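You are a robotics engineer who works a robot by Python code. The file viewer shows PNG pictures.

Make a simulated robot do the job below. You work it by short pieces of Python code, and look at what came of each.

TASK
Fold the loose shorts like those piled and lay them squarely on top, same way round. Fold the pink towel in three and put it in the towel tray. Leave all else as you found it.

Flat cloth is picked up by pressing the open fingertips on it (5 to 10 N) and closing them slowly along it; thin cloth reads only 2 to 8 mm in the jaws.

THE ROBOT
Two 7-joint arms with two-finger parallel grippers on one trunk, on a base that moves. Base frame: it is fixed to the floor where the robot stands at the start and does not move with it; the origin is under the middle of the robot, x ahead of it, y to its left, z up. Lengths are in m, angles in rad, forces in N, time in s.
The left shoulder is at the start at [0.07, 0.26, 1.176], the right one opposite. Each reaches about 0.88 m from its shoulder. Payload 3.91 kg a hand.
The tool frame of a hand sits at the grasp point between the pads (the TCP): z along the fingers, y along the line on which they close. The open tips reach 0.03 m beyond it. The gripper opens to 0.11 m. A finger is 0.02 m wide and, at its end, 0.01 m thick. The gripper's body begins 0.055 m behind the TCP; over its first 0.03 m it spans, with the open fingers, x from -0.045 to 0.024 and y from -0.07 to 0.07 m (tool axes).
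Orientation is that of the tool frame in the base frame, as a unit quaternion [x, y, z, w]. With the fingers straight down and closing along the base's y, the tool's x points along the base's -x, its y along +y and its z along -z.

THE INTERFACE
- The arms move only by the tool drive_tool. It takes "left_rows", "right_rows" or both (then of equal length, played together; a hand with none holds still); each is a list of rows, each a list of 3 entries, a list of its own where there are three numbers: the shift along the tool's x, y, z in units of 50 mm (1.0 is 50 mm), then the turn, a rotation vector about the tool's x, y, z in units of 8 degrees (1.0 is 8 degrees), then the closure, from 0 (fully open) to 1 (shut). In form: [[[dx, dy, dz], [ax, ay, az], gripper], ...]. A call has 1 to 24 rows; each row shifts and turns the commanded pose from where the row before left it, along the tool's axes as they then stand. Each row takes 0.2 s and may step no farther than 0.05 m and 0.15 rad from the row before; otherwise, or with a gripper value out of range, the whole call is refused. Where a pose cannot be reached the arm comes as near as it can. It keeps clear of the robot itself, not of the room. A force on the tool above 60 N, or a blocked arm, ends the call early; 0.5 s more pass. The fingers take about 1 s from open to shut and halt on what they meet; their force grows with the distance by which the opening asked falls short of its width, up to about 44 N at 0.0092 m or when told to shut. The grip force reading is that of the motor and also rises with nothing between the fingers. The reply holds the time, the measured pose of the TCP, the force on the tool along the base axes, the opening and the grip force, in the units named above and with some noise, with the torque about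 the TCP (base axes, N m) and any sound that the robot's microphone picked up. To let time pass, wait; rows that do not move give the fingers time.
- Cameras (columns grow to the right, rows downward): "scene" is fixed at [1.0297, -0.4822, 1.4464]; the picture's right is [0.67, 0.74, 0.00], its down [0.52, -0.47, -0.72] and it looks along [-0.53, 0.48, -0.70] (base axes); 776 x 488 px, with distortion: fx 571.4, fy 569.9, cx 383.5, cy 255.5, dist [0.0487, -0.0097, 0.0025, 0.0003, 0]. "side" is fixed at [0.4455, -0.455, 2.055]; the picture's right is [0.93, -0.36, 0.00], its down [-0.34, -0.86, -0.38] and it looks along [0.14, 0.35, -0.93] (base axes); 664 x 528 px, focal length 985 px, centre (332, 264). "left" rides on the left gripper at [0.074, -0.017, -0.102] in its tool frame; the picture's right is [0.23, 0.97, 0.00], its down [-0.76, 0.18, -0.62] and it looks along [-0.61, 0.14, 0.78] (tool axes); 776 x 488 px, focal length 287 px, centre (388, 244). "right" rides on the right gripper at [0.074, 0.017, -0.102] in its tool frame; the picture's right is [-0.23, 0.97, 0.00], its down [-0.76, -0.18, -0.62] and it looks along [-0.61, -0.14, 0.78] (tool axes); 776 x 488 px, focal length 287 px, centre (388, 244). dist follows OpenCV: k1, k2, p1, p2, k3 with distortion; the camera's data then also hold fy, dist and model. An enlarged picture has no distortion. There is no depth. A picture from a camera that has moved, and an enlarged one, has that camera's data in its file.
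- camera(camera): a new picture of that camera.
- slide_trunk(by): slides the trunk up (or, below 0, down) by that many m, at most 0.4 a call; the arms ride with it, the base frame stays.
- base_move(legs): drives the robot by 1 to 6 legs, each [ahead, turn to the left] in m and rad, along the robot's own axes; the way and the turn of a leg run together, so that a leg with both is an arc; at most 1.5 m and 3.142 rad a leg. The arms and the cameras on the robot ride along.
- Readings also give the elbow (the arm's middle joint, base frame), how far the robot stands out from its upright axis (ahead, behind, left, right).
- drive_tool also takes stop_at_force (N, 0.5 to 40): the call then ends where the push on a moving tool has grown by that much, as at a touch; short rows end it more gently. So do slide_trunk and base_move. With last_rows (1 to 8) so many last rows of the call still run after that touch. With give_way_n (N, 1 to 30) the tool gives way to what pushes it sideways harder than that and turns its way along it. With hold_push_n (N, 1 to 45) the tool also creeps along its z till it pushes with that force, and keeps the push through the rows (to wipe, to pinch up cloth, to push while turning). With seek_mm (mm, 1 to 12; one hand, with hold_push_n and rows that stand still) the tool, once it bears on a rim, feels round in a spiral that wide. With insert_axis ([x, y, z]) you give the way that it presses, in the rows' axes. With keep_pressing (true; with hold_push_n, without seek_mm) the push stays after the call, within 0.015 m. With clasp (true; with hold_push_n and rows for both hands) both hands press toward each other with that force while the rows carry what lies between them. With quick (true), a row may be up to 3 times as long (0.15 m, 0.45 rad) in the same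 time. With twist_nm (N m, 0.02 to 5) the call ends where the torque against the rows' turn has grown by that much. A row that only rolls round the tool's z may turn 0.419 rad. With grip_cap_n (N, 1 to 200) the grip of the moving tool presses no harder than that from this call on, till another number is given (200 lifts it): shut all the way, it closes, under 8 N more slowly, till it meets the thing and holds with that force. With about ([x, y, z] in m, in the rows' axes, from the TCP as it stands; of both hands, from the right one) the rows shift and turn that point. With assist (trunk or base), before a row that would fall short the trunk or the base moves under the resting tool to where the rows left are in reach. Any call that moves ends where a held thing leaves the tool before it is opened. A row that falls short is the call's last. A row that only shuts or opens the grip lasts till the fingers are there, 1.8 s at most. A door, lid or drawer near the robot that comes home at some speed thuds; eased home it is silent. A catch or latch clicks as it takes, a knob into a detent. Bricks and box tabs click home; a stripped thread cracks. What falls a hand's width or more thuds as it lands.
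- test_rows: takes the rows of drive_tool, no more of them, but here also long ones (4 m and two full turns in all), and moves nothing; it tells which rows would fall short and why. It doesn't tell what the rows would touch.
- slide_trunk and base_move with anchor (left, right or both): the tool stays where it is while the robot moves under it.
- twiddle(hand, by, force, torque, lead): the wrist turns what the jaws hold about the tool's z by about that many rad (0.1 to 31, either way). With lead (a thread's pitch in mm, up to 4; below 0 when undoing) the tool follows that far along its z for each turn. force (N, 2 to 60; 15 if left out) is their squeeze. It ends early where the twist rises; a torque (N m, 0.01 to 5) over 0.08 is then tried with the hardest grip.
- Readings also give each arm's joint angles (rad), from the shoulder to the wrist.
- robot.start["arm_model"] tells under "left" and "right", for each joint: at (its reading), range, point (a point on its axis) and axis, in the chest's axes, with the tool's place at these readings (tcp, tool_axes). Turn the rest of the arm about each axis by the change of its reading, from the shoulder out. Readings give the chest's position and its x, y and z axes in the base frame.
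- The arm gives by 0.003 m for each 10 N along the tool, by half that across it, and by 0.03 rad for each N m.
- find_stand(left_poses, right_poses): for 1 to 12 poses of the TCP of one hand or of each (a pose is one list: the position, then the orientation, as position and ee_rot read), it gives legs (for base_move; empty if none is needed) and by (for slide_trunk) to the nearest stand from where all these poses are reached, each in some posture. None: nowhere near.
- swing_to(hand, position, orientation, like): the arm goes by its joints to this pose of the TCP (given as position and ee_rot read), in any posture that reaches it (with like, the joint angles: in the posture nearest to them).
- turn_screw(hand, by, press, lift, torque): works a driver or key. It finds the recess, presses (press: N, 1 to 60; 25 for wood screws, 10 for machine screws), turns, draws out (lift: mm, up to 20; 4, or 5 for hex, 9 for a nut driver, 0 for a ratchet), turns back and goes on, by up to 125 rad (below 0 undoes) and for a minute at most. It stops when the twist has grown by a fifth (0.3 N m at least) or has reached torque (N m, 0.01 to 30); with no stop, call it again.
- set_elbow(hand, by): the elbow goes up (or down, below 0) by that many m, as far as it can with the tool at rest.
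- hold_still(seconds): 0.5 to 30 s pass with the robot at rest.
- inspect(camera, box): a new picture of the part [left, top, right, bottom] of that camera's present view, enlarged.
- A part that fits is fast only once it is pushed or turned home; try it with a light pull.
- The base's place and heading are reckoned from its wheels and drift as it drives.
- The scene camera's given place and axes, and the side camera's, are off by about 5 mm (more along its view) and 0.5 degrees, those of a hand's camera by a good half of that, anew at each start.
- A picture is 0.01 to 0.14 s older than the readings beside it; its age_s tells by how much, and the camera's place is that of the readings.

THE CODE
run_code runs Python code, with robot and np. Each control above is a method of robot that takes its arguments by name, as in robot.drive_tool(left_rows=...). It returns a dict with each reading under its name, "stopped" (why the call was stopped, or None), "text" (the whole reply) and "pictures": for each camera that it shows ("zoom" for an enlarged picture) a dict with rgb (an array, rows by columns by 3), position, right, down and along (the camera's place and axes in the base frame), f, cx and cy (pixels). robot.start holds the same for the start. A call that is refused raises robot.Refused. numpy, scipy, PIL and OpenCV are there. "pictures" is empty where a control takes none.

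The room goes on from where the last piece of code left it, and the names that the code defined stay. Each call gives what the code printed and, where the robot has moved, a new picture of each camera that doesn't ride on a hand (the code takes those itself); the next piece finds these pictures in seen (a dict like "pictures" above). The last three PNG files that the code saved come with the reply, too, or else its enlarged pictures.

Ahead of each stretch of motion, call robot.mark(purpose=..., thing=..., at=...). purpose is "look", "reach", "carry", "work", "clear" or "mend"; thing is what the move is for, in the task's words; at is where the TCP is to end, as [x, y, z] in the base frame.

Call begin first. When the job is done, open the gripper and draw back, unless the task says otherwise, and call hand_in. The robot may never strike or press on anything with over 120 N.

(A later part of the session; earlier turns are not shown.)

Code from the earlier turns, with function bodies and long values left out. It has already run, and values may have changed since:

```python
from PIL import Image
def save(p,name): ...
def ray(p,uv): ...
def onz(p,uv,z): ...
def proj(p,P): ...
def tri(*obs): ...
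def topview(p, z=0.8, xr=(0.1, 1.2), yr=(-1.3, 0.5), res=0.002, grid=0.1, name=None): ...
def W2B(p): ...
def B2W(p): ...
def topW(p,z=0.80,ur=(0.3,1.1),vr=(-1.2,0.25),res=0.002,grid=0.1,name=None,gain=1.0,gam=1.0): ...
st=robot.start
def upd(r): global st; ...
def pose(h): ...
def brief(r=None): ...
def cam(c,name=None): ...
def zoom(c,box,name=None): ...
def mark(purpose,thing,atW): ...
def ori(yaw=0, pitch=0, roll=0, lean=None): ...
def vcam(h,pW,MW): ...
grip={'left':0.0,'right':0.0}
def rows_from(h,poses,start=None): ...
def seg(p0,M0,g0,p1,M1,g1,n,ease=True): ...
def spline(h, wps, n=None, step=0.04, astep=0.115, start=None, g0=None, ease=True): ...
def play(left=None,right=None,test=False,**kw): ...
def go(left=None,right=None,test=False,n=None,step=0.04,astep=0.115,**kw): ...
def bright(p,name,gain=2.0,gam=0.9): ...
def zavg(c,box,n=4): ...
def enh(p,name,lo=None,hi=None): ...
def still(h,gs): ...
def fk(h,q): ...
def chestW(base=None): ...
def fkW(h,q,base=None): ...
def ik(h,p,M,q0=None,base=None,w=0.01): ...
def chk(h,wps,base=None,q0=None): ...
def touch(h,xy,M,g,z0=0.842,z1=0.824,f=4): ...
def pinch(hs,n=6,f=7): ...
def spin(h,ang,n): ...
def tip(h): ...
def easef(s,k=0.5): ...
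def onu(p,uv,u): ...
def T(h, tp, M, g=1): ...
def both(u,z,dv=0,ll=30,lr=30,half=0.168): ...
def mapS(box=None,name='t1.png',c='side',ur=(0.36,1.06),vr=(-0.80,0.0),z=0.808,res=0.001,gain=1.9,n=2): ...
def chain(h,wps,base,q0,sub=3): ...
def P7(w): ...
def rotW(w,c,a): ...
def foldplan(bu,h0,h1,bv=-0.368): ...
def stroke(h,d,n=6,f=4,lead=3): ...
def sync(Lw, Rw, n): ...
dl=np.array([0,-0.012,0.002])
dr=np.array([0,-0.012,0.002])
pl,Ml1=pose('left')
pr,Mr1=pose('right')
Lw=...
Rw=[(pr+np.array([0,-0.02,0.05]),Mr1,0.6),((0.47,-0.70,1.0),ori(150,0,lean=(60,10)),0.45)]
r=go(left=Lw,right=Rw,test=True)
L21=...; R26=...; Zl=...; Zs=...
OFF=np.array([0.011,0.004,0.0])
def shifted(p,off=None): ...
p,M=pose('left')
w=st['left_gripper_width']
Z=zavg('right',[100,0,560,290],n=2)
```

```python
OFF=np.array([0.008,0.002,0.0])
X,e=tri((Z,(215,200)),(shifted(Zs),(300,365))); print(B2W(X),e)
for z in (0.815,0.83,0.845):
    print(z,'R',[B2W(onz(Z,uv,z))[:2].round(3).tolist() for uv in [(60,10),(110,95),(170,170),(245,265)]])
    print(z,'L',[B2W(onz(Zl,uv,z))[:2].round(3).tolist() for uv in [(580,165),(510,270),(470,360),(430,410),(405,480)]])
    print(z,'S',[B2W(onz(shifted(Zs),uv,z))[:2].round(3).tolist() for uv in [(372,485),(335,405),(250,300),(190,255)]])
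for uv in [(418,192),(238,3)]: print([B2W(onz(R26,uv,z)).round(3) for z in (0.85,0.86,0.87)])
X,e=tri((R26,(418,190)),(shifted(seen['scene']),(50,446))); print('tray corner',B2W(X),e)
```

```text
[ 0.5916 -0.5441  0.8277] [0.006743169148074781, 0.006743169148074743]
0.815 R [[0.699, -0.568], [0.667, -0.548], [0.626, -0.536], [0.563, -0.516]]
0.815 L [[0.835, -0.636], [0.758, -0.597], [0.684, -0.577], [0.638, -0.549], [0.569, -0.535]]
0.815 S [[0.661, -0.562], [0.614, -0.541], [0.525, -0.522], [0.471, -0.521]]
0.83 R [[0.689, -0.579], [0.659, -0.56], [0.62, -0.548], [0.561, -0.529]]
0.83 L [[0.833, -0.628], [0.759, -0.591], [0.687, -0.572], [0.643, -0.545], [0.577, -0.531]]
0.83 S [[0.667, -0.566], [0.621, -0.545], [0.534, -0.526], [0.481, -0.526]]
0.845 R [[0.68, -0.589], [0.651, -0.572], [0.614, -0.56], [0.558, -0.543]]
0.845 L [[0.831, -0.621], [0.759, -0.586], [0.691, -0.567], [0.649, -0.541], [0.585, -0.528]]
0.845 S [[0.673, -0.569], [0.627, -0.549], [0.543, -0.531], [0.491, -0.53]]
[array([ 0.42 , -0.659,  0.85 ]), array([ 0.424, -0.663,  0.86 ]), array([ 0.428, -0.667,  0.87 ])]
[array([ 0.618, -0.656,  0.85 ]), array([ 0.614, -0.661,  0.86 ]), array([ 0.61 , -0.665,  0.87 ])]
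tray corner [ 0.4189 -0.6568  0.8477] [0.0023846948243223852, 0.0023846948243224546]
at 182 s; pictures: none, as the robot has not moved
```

```python
Mb=ori(107.5,0,lean=(-72.5,32))
W0=[T('left',(0.645,-0.505,0.88),Mb,0.38),T('left',(0.644,-0.515,0.815),Mb,0.38)]
W1=[T('left',(0.654,-0.55,0.8125),Mb,0.38),T('left',(0.662,-0.578,0.818),Mb,0.38),T('left',(0.672,-0.612,0.836),Mb,0.38),T('left',(0.686,-0.66,0.834),Mb,0.38)]
r=go(left=W0+W1,test=True)
if 'every row' in r['text']:
    mark('mend','loose shorts',W1[-1][0])
    go(left=W0); brief()
    go(left=W1,step=0.018); brief()
    L22=cam('left','l.png')
    Z=zavg('right',[100,0,560,290],n=2); enh(Z,'z1.png')
```

```text
every row is in reach
t 184.8 stopped None
left W [ 0.64   -0.5003  0.84  ] z [ 0.16 -0.51 -0.85] y [-0.95 -0.31  0.  ] w 0.0676 gf 0.0 F [-0.5 -0.1  0. ] q [1.527, 0.414, -2.063, 2.077, -0.641, -0.627, -1.019]
right W [ 0.4692 -0.6998  0.9996] z [ 0.09  0.15 -0.98] y [-0.5  -0.85 -0.18] w 0.0606 gf 0.0 F [ 0.2  0.4 -0.4] q [1.965, 0.641, -1.862, 2.377, -1.138, 0.136, 0.281]
base W [ 0.1857 -0.3691] -0.422 chest z 1.1996
t 187.2 stopped None
left W [ 0.6816 -0.6457  0.8599] z [ 0.16 -0.5  -0.85] y [-0.95 -0.3   0.  ] w 0.0676 gf 0.1 F [-0.3  0.1  0.1] q [1.546, 0.103, -1.969, 1.58, -0.7, -0.342, -1.028]
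right W [ 0.4693 -0.7004  0.9992] z [ 0.09  0.15 -0.98] y [-0.5  -0.85 -0.18] w 0.0606 gf 0.1 F [ 0.2  0.3 -0.4] q [1.957, 0.639, -1.866, 2.375, -1.136, 0.124, 0.279]
base W [ 0.1857 -0.3691] -0.422 chest z 1.2034
at 187 s; pictures: scene, side, l.png, z1.png
```

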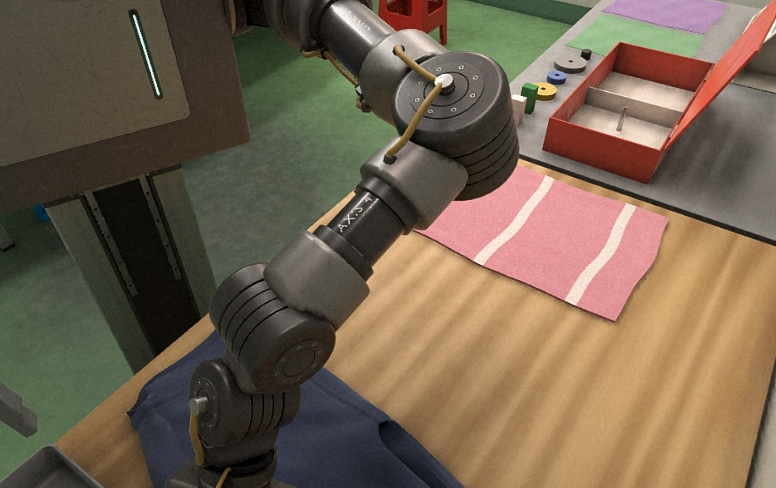

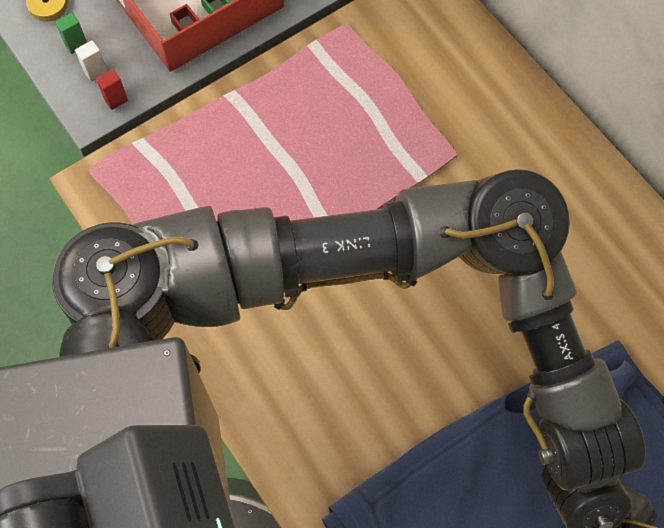

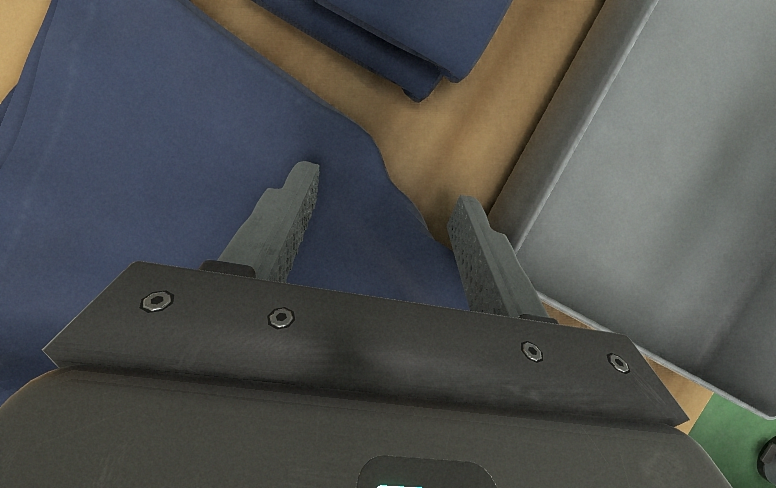

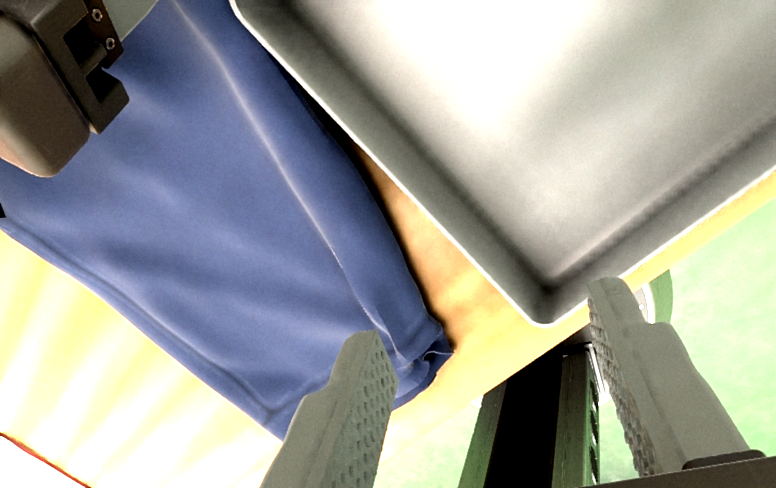

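```python
pl,Ml1=pose('left')
Lw=[(pl+np.array([-0.003,0.008,0.05]),Ml1,0.35),((0.64,-0.56,1.07),ori(95,0,lean=(-80,10)),0.1)]
mark('reach','loose shorts',[0.45,-0.40,0.84])
go(left=Lw); brief()
L23=cam('left','l.png')
Zl=zavg('left',[130,0,650,327],n=3)
topW(Zl,z=0.818,ur=(0.36,0.96),vr=(-0.80,-0.30),res=0.0008,name='t1.png',gain=1.8,grid=0.05)
Zs=zavg('scene',[95,290,295,470],n=3); enh(Zs,'z2.png')
```

```text
t 189.3 stopped None
left W [ 0.6391 -0.5594  1.0701] z [ 0.03 -0.17 -0.98] y [-1.   -0.09 -0.02] w 0.0986 gf 0.0 F [-0.3 -0.1  0.2] q [2.049, 0.134, -1.789, 1.791, -1.176, 0.312, -0.925]
right W [ 0.4693 -0.7002  0.9993] z [ 0.09  0.15 -0.98] y [-0.5  -0.85 -0.18] w 0.0606 gf 0.0 F [ 0.5  0.6 -0.4] q [1.967, 0.641, -1.862, 2.377, -1.138, 0.136, 0.281]
base W [ 0.1857 -0.3691] -0.422 chest z 1.1991
at 189 s; pictures: scene, side, l.png, t1.png, z2.png
```

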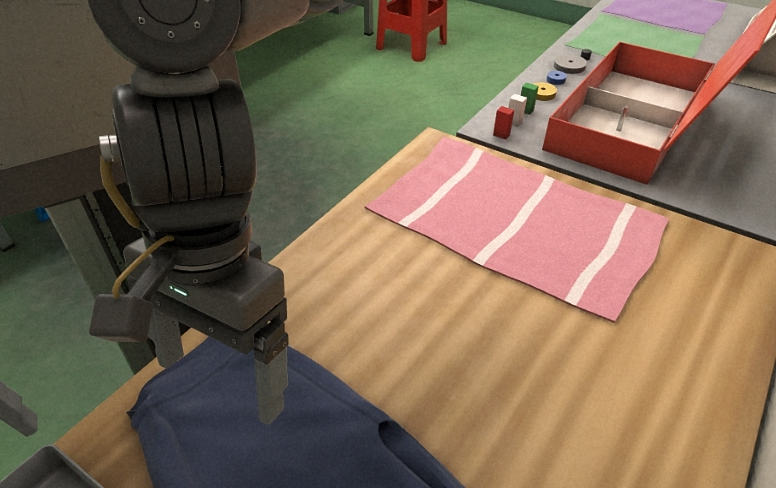

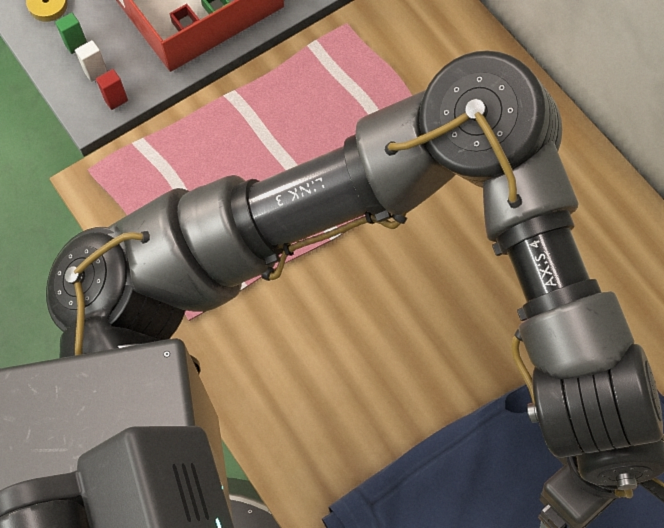

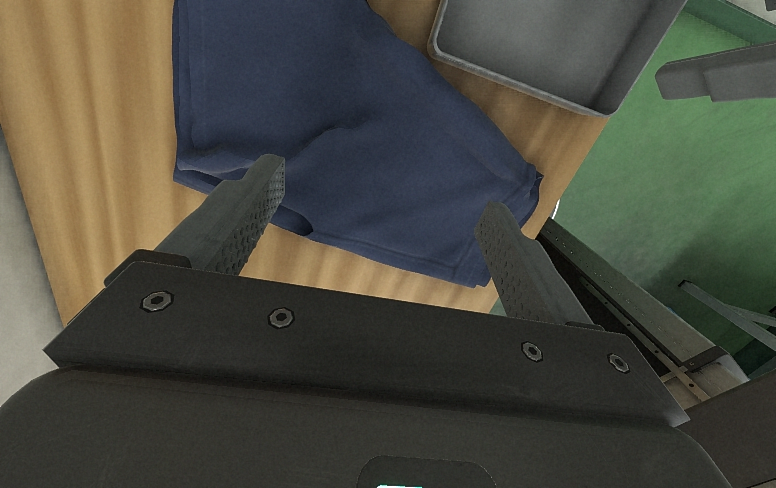

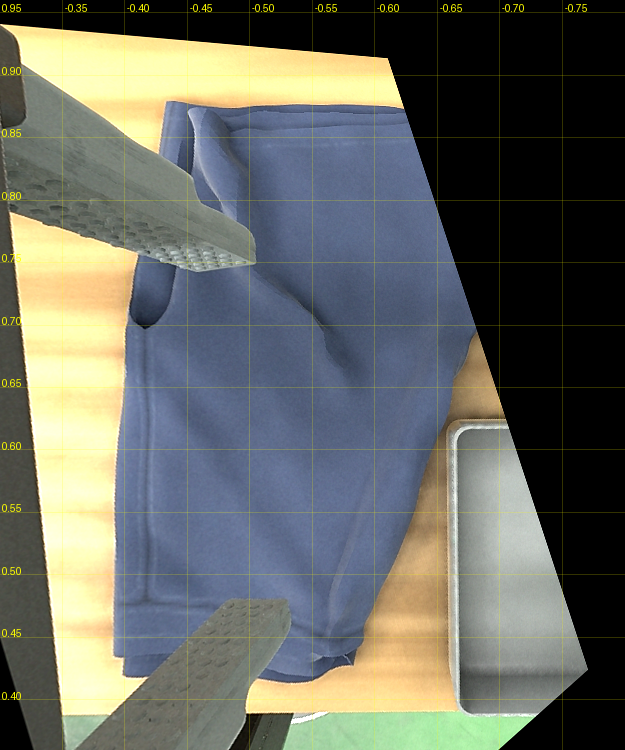

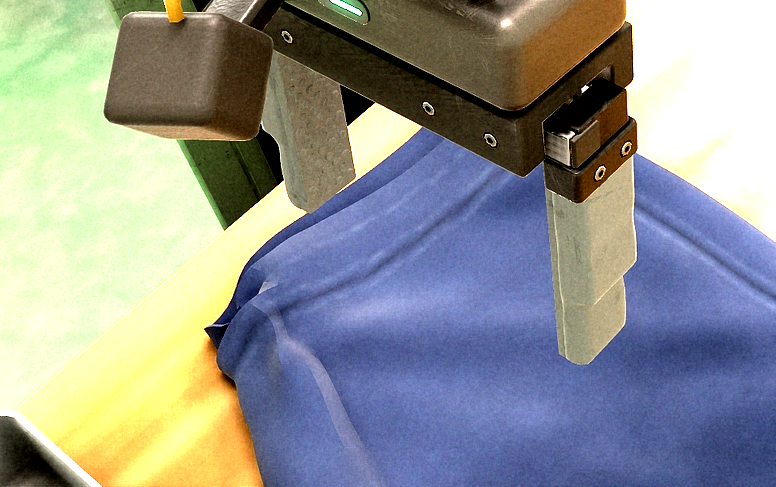

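```python
mark('reach','loose shorts',[0.44,-0.56,0.835])
upd(robot.base_move(legs=[[0,0.2]])); brief()
Ml_=ori(270,12); Mr_=ori(90,14)
Lw=[((0.60,-0.40,1.03),ori(180,0),0.3),T('left',(0.44,-0.412,0.89),Ml_,0.48)]
Rw=[((0.50,-0.66,0.98),ori(120,8),0.48),T('right',(0.44,-0.562,0.89),Mr_,0.48)]
Ld=T('left',(0.44,-0.412,0.805),Ml_,0.48); Rd=T('right',(0.44,-0.562,0.805),Mr_,0.48)
chk('left',Lw+[Ld]); chk('right',Rw+[Rd])
r=go(left=Lw+[Ld],right=Rw+[Rd],test=True)
```

```text
t 190.8 stopped None
left W [ 0.6677 -0.4664  1.0694] z [ 0.06 -0.16 -0.98] y [-0.96 -0.28 -0.02] w 0.0986 gf 0.2 F [-0.1 -0.3  0. ] q [2.047, 0.133, -1.791, 1.789, -1.176, 0.314, -0.925]
right W [ 0.529  -0.6377  0.9998] z [ 0.06  0.16 -0.99] y [-0.32 -0.93 -0.17] w 0.0606 gf 0.2 F [ 0.3  0.4 -0.3] q [1.967, 0.639, -1.861, 2.374, -1.14, 0.141, 0.276]
base W [ 0.1878 -0.3649] -0.227 chest z 1.1991
left [ 0.6  -0.4   1.03] q [ 1.99  0.17 -1.75  2.08 -1.28  0.31  0.57] err 0.000 0.00 elbow [ 0.66 -0.17  1.35]
left [ 0.44  -0.406  0.919] q [ 2.19 -0.35 -2.29  2.46 -0.41 -0.35  2.66] err 0.006 0.03 elbow [ 0.56 -0.34  1.38]
left [ 0.44  -0.406  0.834] q [ 1.83 -0.35 -2.39  2.37 -0.58 -0.57  2.6 ] err 0.000 0.00 elbow [ 0.61 -0.35  1.27]
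right [ 0.5  -0.66  0.98] q [ 1.95  0.66 -1.92  2.38 -1.16  0.21  0.96] err 0.000 0.00 elbow [ 0.44 -0.91  1.31]
right [ 0.44  -0.569  0.919] q [ 2.07  0.2  -2.52  2.46 -0.4  -0.15  1.62] err 0.018 0.08 elbow [ 0.51 -0.77  1.36]
right [ 0.44  -0.569  0.834] q [ 1.77  0.23 -2.52  2.43 -0.48 -0.48  1.55] err 0.000 0.00 elbow [ 0.54 -0.79  1.25]
right hand would fall short: row 16, 17, 18, 19, 20, 21 (row 16: joint 3, 4 at its end (1 is at the shoulder); short by 0.017 m and 0.052 rad; another posture of the arm reaches the last pose; with assist the robot looks for a place from which the rows are in reach)
at 191 s; pictures: scene, side
```

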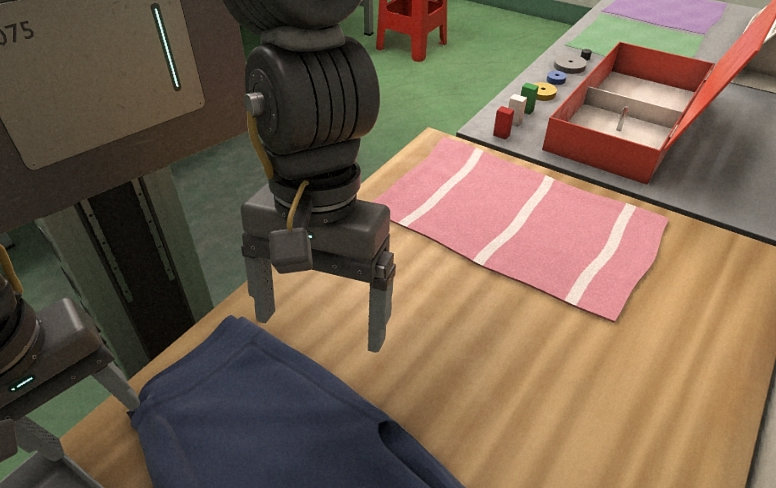

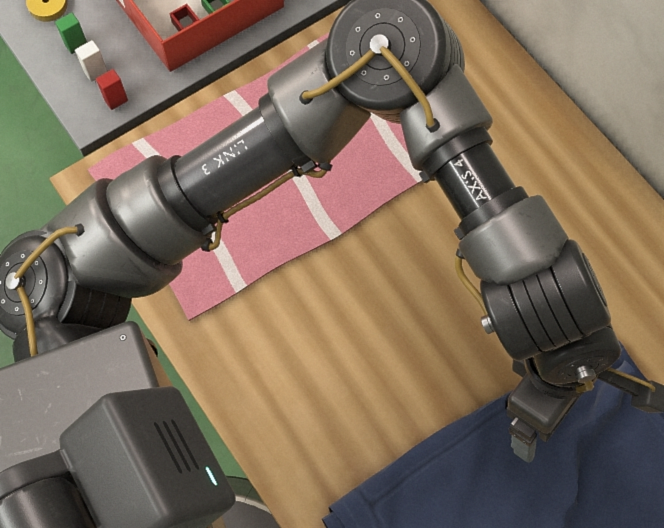

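```python
upd(robot.base_move(legs=[[-0.10,0]])); brief()
Lw=[((0.53,-0.385,1.02),ori(180,0),0.3),T('left',(0.44,-0.412,0.885),Ml_,0.48)]
Rw=[((0.435,-0.61,0.97),ori(125,8),0.48),T('right',(0.44,-0.562,0.885),Mr_,0.48)]
chk('left',Lw+[Ld]); chk('right',Rw+[Rd])
r=go(left=Lw+[Ld],right=Rw+[Rd],test=True)
if 'every row' in r['text']:
    go(left=Lw,right=Rw,astep=0.125); brief()
    L24=cam('left'); R27=cam('right')
    Zl=zavg('left',[230,40,570,290],n=3); Zr=zavg('right',[220,40,560,290],n=3)
    enh(Zl,'z1.png'); enh(Zr,'z2.png')
    a=topW(Zl,z=0.812,ur=(0.36,0.54),vr=(-0.63,-0.35),res=0.0004,gain=1.8,grid=0.02)
    b=topW(Zr,z=0.812,ur=(0.36,0.54),vr=(-0.63,-0.35),res=0.0004,gain=2.3,grid=0.02)
    Image.fromarray(np.vstack([np.asarray(a),np.asarray(b)])).save('t1.png')
```

```text
t 192.6 stopped None
left W [ 0.5727 -0.4469  1.0688] z [ 0.06 -0.16 -0.99] y [-0.96 -0.28 -0.02] w 0.0986 gf 0.1 F [ 0.3 -0.3 -0.1] q [2.047, 0.133, -1.791, 1.789, -1.176, 0.312, -0.925]
right W [ 0.4334 -0.6179  0.999 ] z [ 0.05  0.16 -0.98] y [-0.32 -0.93 -0.17] w 0.0606 gf 0.0 F [ 0.3  0.4 -0.4] q [1.967, 0.639, -1.861, 2.374, -1.14, 0.14, 0.276]
base W [ 0.0918 -0.3473] -0.225 chest z 1.1991
left [ 0.53  -0.385  1.02 ] q [ 1.95  0.18 -1.76  1.99 -1.3   0.29  0.47] err 0.000 0.00 elbow [ 0.57 -0.15  1.33]
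left [ 0.44  -0.406  0.914] q [ 1.67  0.12 -1.79  2.26 -1.19 -0.2   2.33] err 0.000 0.00 elbow [ 0.59 -0.18  1.23]
left [ 0.44  -0.406  0.834] q [ 1.5   0.12 -1.91  2.14 -1.13 -0.38  2.17] err 0.000 0.00 elbow [ 0.59 -0.18  1.16]
right [ 0.435 -0.61   0.97 ] q [ 1.9   0.54 -1.9   2.26 -1.17  0.21  0.87] err 0.000 0.00 elbow [ 0.38 -0.86  1.3 ]
right [ 0.44  -0.569  0.914] q [ 1.72  0.53 -1.9   2.26 -1.05 -0.04  1.46] err 0.000 0.00 elbow [ 0.39 -0.85  1.24]
right [ 0.44  -0.569  0.834] q [ 1.54  0.51 -1.98  2.14 -0.98 -0.19  1.32] err 0.000 0.00 elbow [ 0.4  -0.85  1.18]
every row is in reach
t 198.8 stopped None
left W [ 0.4386 -0.4054  0.9154] z [-0.   -0.21 -0.98] y [ 1.  0. -0.] w 0.0588 gf 0.0 F [-0.3 -0.3 -0.3] q [1.712, 0.112, -1.836, 2.26, -1.138, -0.192, 2.334]
right W [ 0.4388 -0.5686  0.9151] z [-0.    0.24 -0.97] y [-1. -0.  0.] w 0.0575 gf 0.1 F [ 0.1  0.3 -0.6] q [1.717, 0.527, -1.892, 2.26, -1.056, -0.031, 1.464]
base W [ 0.0918 -0.3473] -0.225 chest z 1.1983
at 199 s; pictures: scene, side, z1.png, z2.png, t1.png
```

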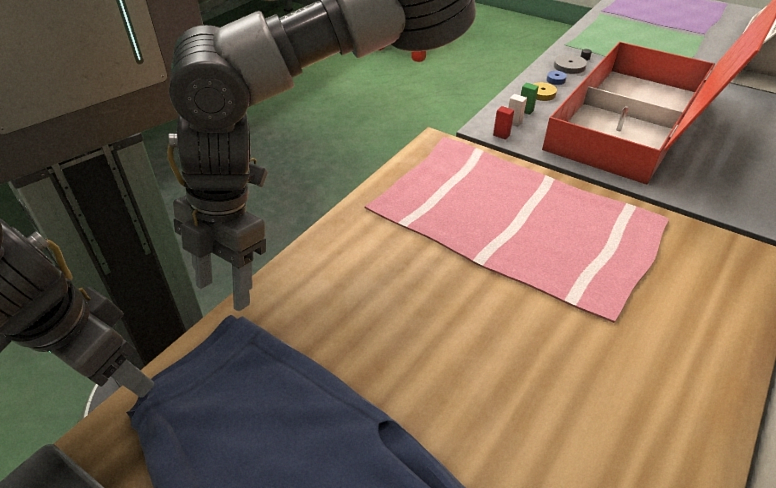

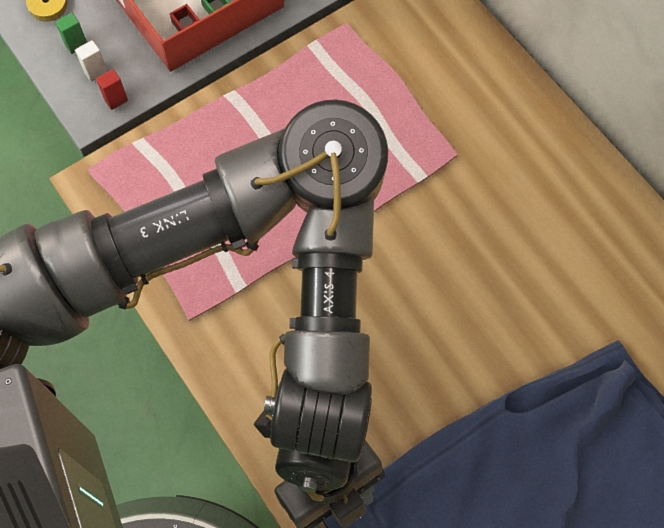

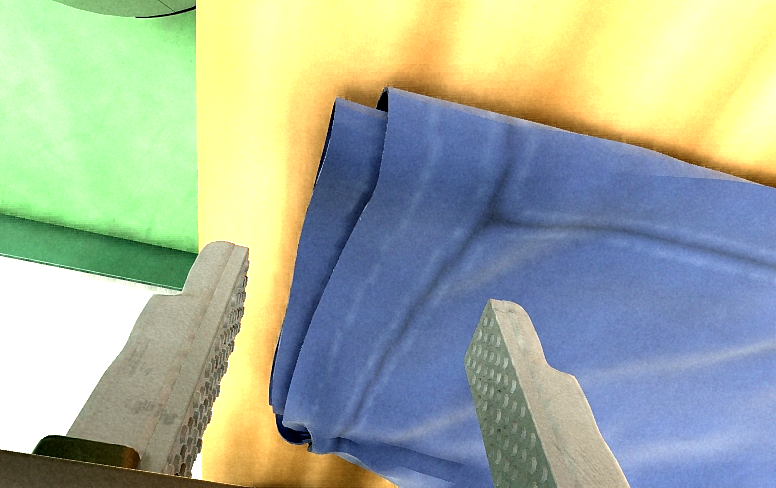

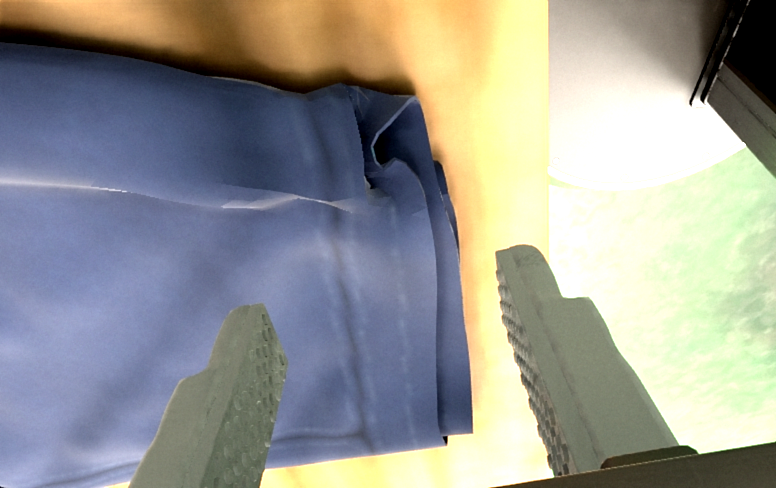

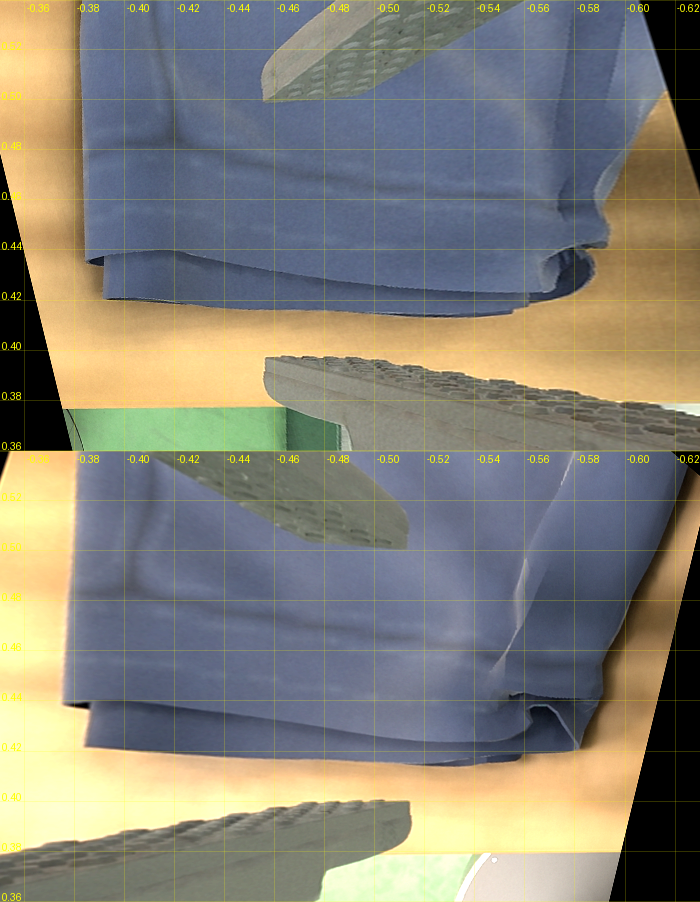

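```python
Lw=[T('left',(0.443,-0.411,0.84),Ml_,0.48),T('left',(0.443,-0.411,0.808),Ml_,0.48)]
Rw=[T('right',(0.438,-0.543,0.845),Mr_,0.48),T('right',(0.438,-0.541,0.809),Mr_,0.48)]
go(left=Lw,right=Rw,step=0.018); brief()
G=[0.48,0.48,0.48,0.48,0.58,0.68,0.78,1,1,1]
r=upd(robot.drive_tool(left_rows=still('left',G),right_rows=still('right',G),hold_push_n=5.5)); grip['left']=grip['right']=1.0
brief()
Z=zavg('left',[260,60,520,260],n=2); enh(Z,'z1.png')
Z=zavg('right',[260,60,520,260],n=2); enh(Z,'z2.png')
```

```text
t 200.4 stopped None
left W [ 0.4433 -0.4049  0.8373] z [ 0.   -0.21 -0.98] y [ 1.  0. -0.] w 0.0588 gf 0.0 F [-0.2 -0.3  1.9] q [1.527, 0.115, -1.936, 2.136, -1.1, -0.354, 2.169]
right W [ 0.4391 -0.5489  0.8376] z [-0.    0.24 -0.97] y [-1. -0.  0.] w 0.0575 gf 0.1 F [-0.1  0.5  1.3] q [1.543, 0.454, -1.962, 2.145, -0.993, -0.197, 1.375]
base W [ 0.0918 -0.3473] -0.225 chest z 1.1977
t 208.2 stopped None
left W [ 0.4424 -0.4051  0.8383] z [ 0.01 -0.21 -0.98] y [ 1.   -0.    0.01] w 0.0074 gf 10.0 F [-0.3 -1.1  6. ] q [1.527, 0.115, -1.934, 2.143, -1.103, -0.365, 2.175]
right W [ 0.4383 -0.547   0.8363] z [ 0.01  0.24 -0.97] y [-1.   -0.   -0.01] w 0.0083 gf 12.3 F [1.7 1.2 4.9] q [1.536, 0.449, -1.96, 2.149, -0.998, -0.211, 1.382]
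base W [ 0.0918 -0.3473] -0.225 chest z 1.1975
at 208 s; pictures: scene, side, z1.png, z2.png
```

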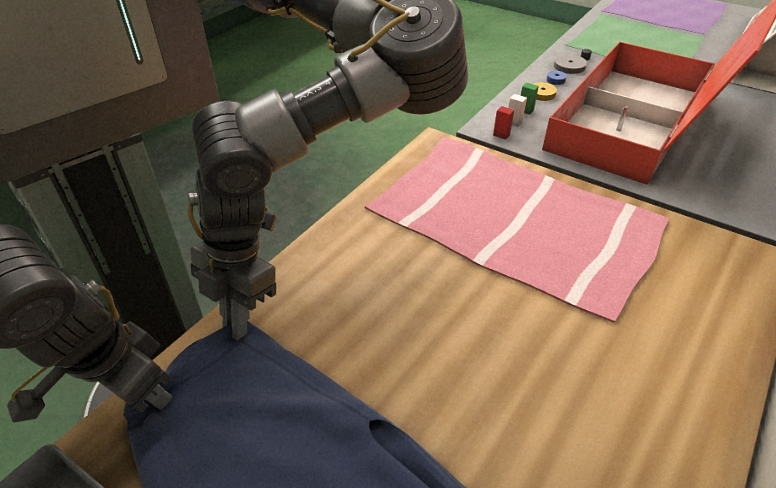

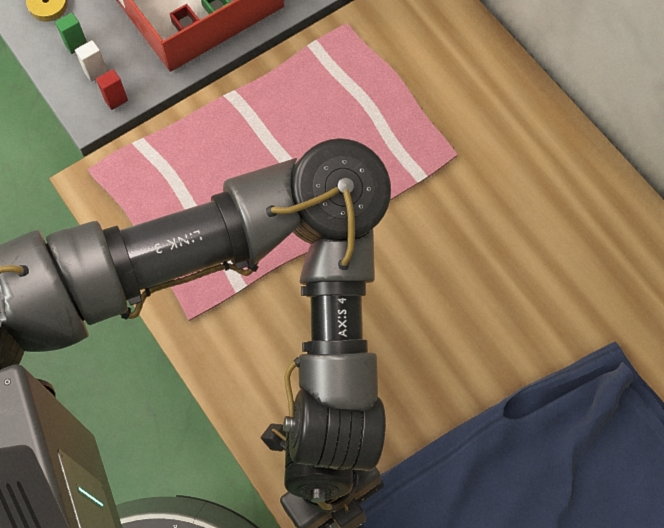

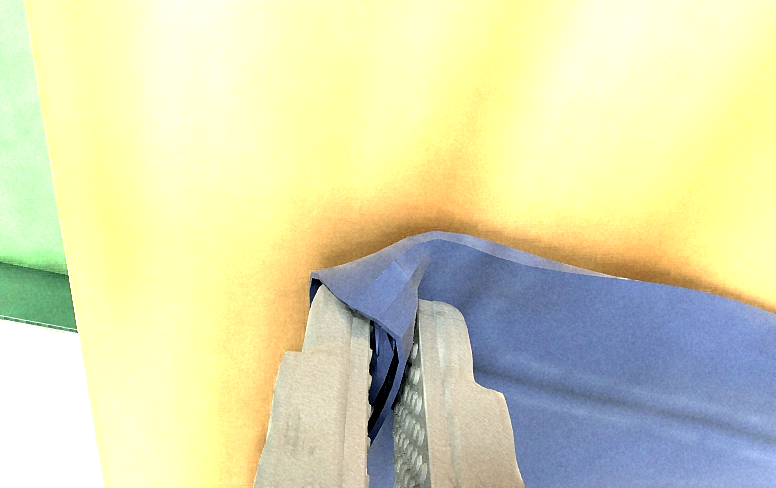

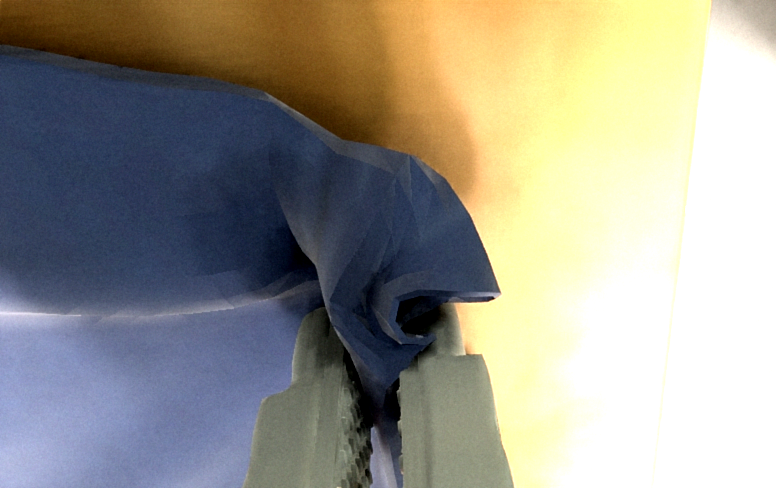

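```python
print(B2W(onz(seen['side'],(615,343),0.808)))
Lw=[T('left',(0.446,-0.411,0.84),Ml_),T('left',(0.485,-0.409,0.905),Ml_),T('left',(0.56,-0.405,0.965),Ml_)]
Rw=[T('right',(0.441,-0.541,0.84),Mr_),T('right',(0.479,-0.540,0.905),Mr_),T('right',(0.553,-0.536,0.965),Mr_)]
mark('work','loose shorts',[0.887,-0.575,0.87])
play(**sync(Lw,Rw,9)); brief()
L25=cam('left','l.png'); R28=cam('right','r.png')
Zs=zavg('scene',[130,230,470,488],n=2); enh(Zs,'z2.png')
```

```text
[ 0.8629 -0.4307  0.808 ]
t 210.5 stopped None
left W [ 0.5612 -0.3994  0.9916] z [-0.01 -0.2  -0.98] y [ 1.    0.   -0.01] w 0.0063 gf 5.1 F [ 0.2 -1.  -0.6] q [1.843, 0.288, -1.768, 1.95, -1.168, 0.138, 1.915]
right W [ 0.5535 -0.5444  0.9909] z [-0.01  0.24 -0.97] y [-1.    0.    0.01] w 0.0077 gf 9.3 F [-0.   1.1 -1.3] q [1.847, 0.372, -1.824, 1.831, -1.122, 0.291, 1.283]
base W [ 0.0918 -0.3473] -0.225 chest z 1.199
at 211 s; pictures: scene, side, l.png, r.png, z2.png
```

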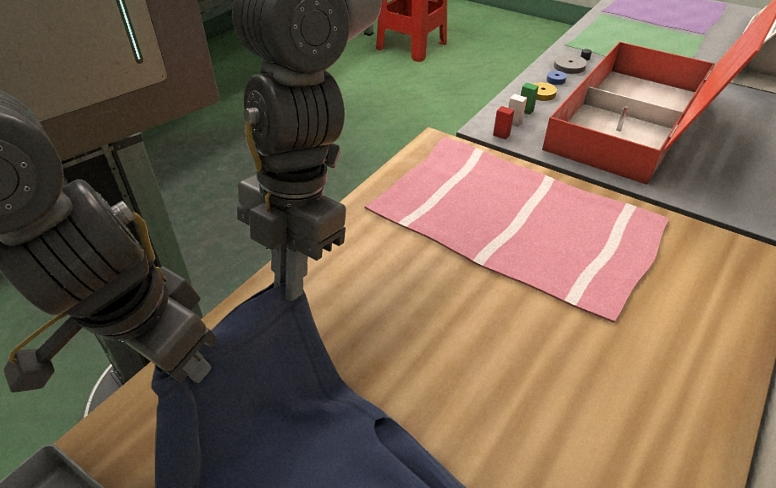

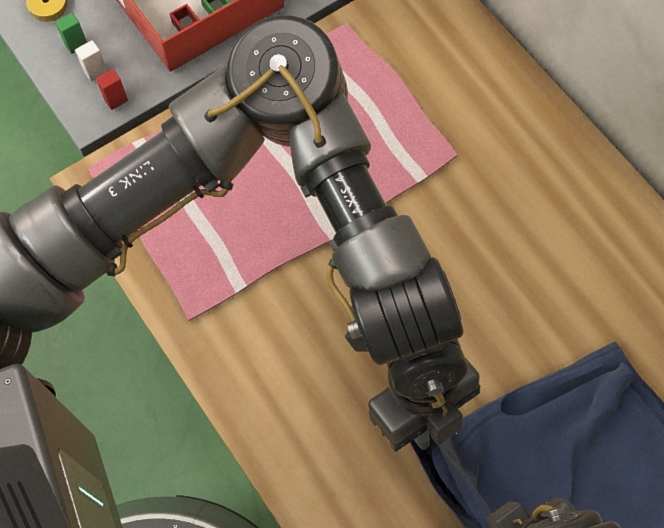

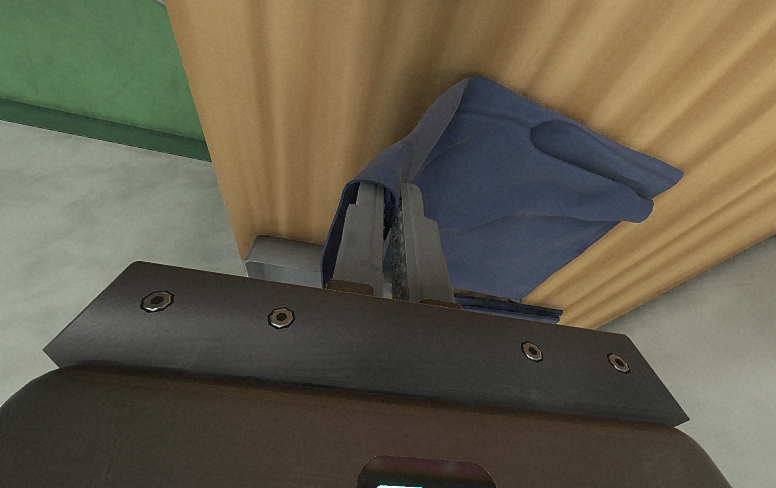

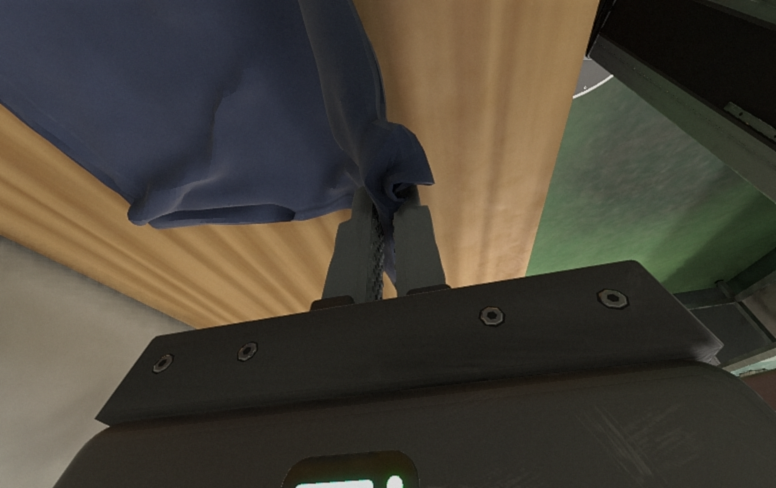

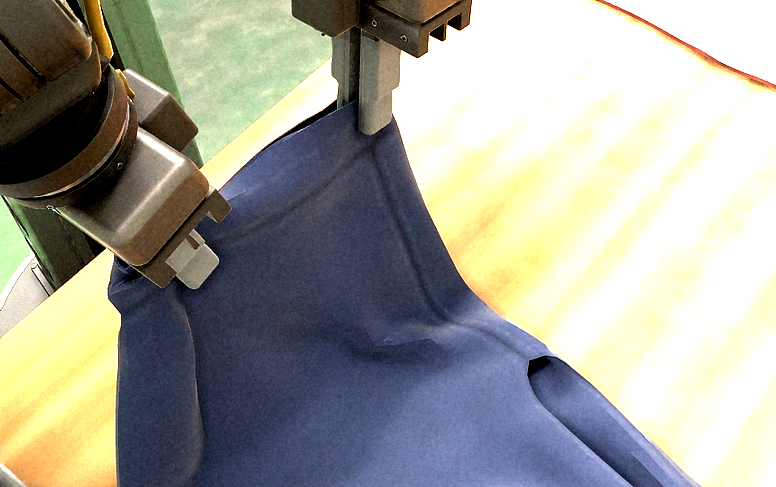

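```python
upd(robot.base_move(legs=[[0.215,0]])); brief()
L26=cam('left','l.png'); R29=cam('right','r.png')
Zs=zavg('side',[420,280,664,528],n=2); enh(Zs,'z2.png')
```

```text
t 212.8 stopped None
left W [ 0.7759 -0.4485  0.9904] z [-0.01 -0.2  -0.98] y [ 1.   -0.   -0.01] w 0.0063 gf 5.6 F [ 0.2 -0.8 -0.1] q [1.841, 0.288, -1.77, 1.948, -1.168, 0.136, 1.913]
right W [ 0.7677 -0.5934  0.99  ] z [-0.01  0.24 -0.97] y [-1.    0.    0.01] w 0.0077 gf 9.3 F [-0.3  1.  -1.7] q [1.845, 0.372, -1.824, 1.829, -1.121, 0.29, 1.283]
base W [ 0.3028 -0.3976] -0.23 chest z 1.199
at 213 s; pictures: scene, side, l.png, r.png, z2.png
```

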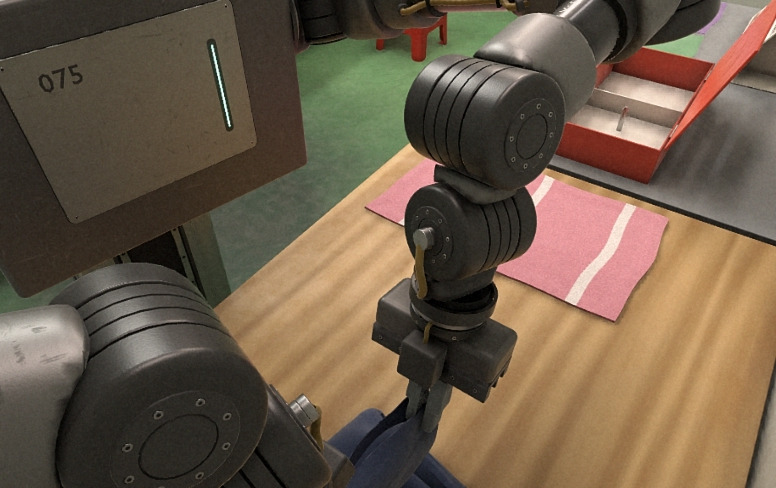

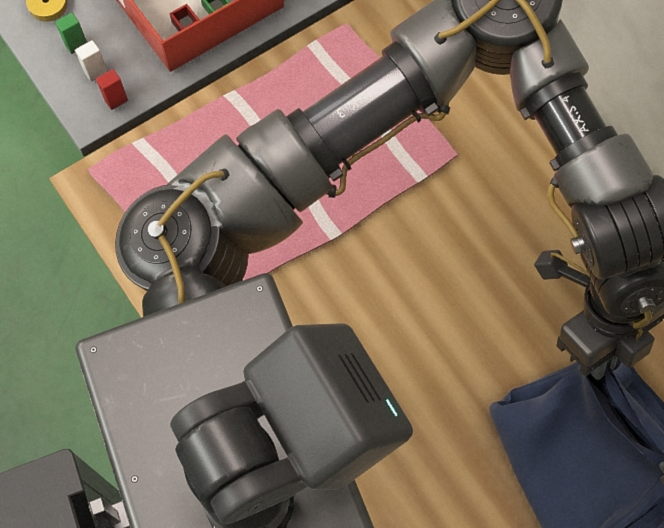

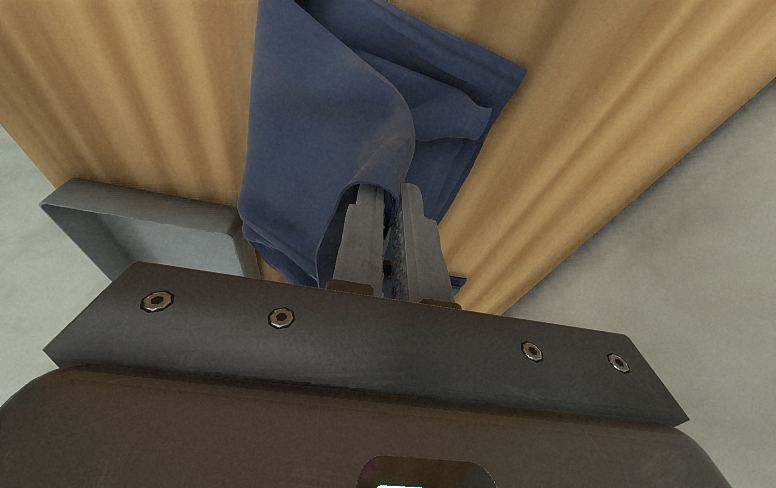

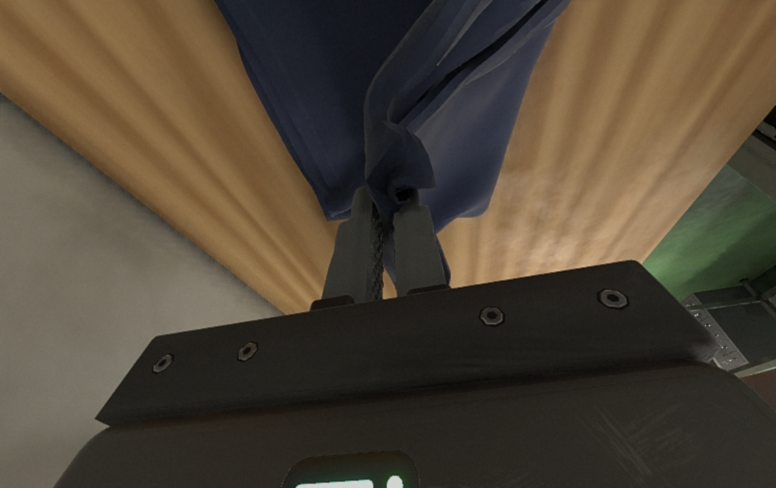

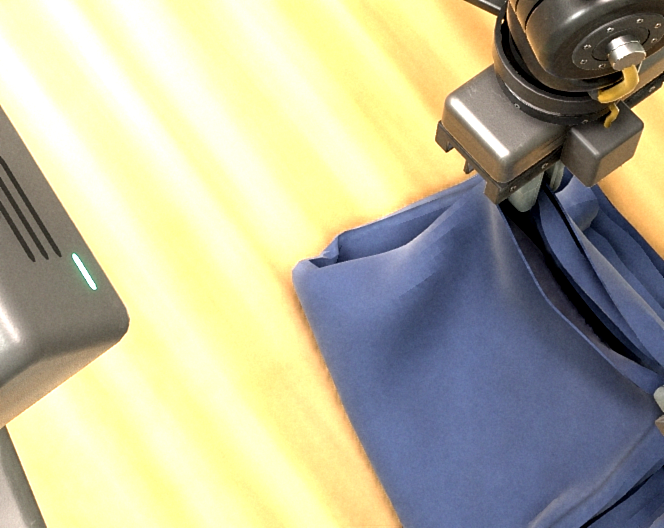

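```python
hem=B2W(onz(L26,(527,68),0.806)); print('hem inner',hem,'nose',B2W(onz(seen['side'],(490,405),0.82)),B2W(onz(seen['side'],(545,527),0.82)))
uE=hem[0]+0.026
Lw=[T('left',(0.83,-0.448,0.925),ori(270,12,lean=(180,3))),T('left',(uE-0.02,-0.441,0.875),ori(268,12,lean=(180,7))),T('left',(uE,-0.438,0.845),ori(267,12,lean=(180,9)))]
Rw=[T('right',(0.821,-0.579,0.925),ori(90,14,lean=(180,3))),T('right',(uE-0.03,-0.572,0.875),ori(88,14,lean=(180,6))),T('right',(uE-0.01,-0.569,0.845),ori(87,14,lean=(180,8)))]
P=sync(Lw,Rw,9)
r=play(**P,test=True)
if 'every row' in r['text'] and 0.85<hem[0]<0.89:
    play(**P); brief()
    L27=cam('left','l.png'); R30=cam('right','r.png')
```

```text
hem inner [ 0.8767 -0.4191  0.806 ] nose [ 0.6715 -0.4042  0.82  ] [ 0.6328 -0.5622  0.82  ]
every row is in reach
t 215.2 stopped None
left W [ 0.9059 -0.4315  0.8744] z [-0.16 -0.21 -0.96] y [ 0.99 -0.06 -0.15] w 0.0063 gf 5.8 F [-0.8 -0.6  0.3] q [1.618, 0.213, -1.965, 1.208, -1.066, 0.396, 1.25]
right W [ 0.8952 -0.5762  0.8755] z [-0.12  0.24 -0.96] y [-0.99  0.05  0.13] w 0.0077 gf 8.8 F [-0.4  0.1 -0.9] q [1.614, -0.063, -2.114, 0.826, -1.086, 0.654, 0.84]
base W [ 0.3028 -0.3976] -0.23 chest z 1.1991
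at 216 s; pictures: scene, side, l.png, r.png
```

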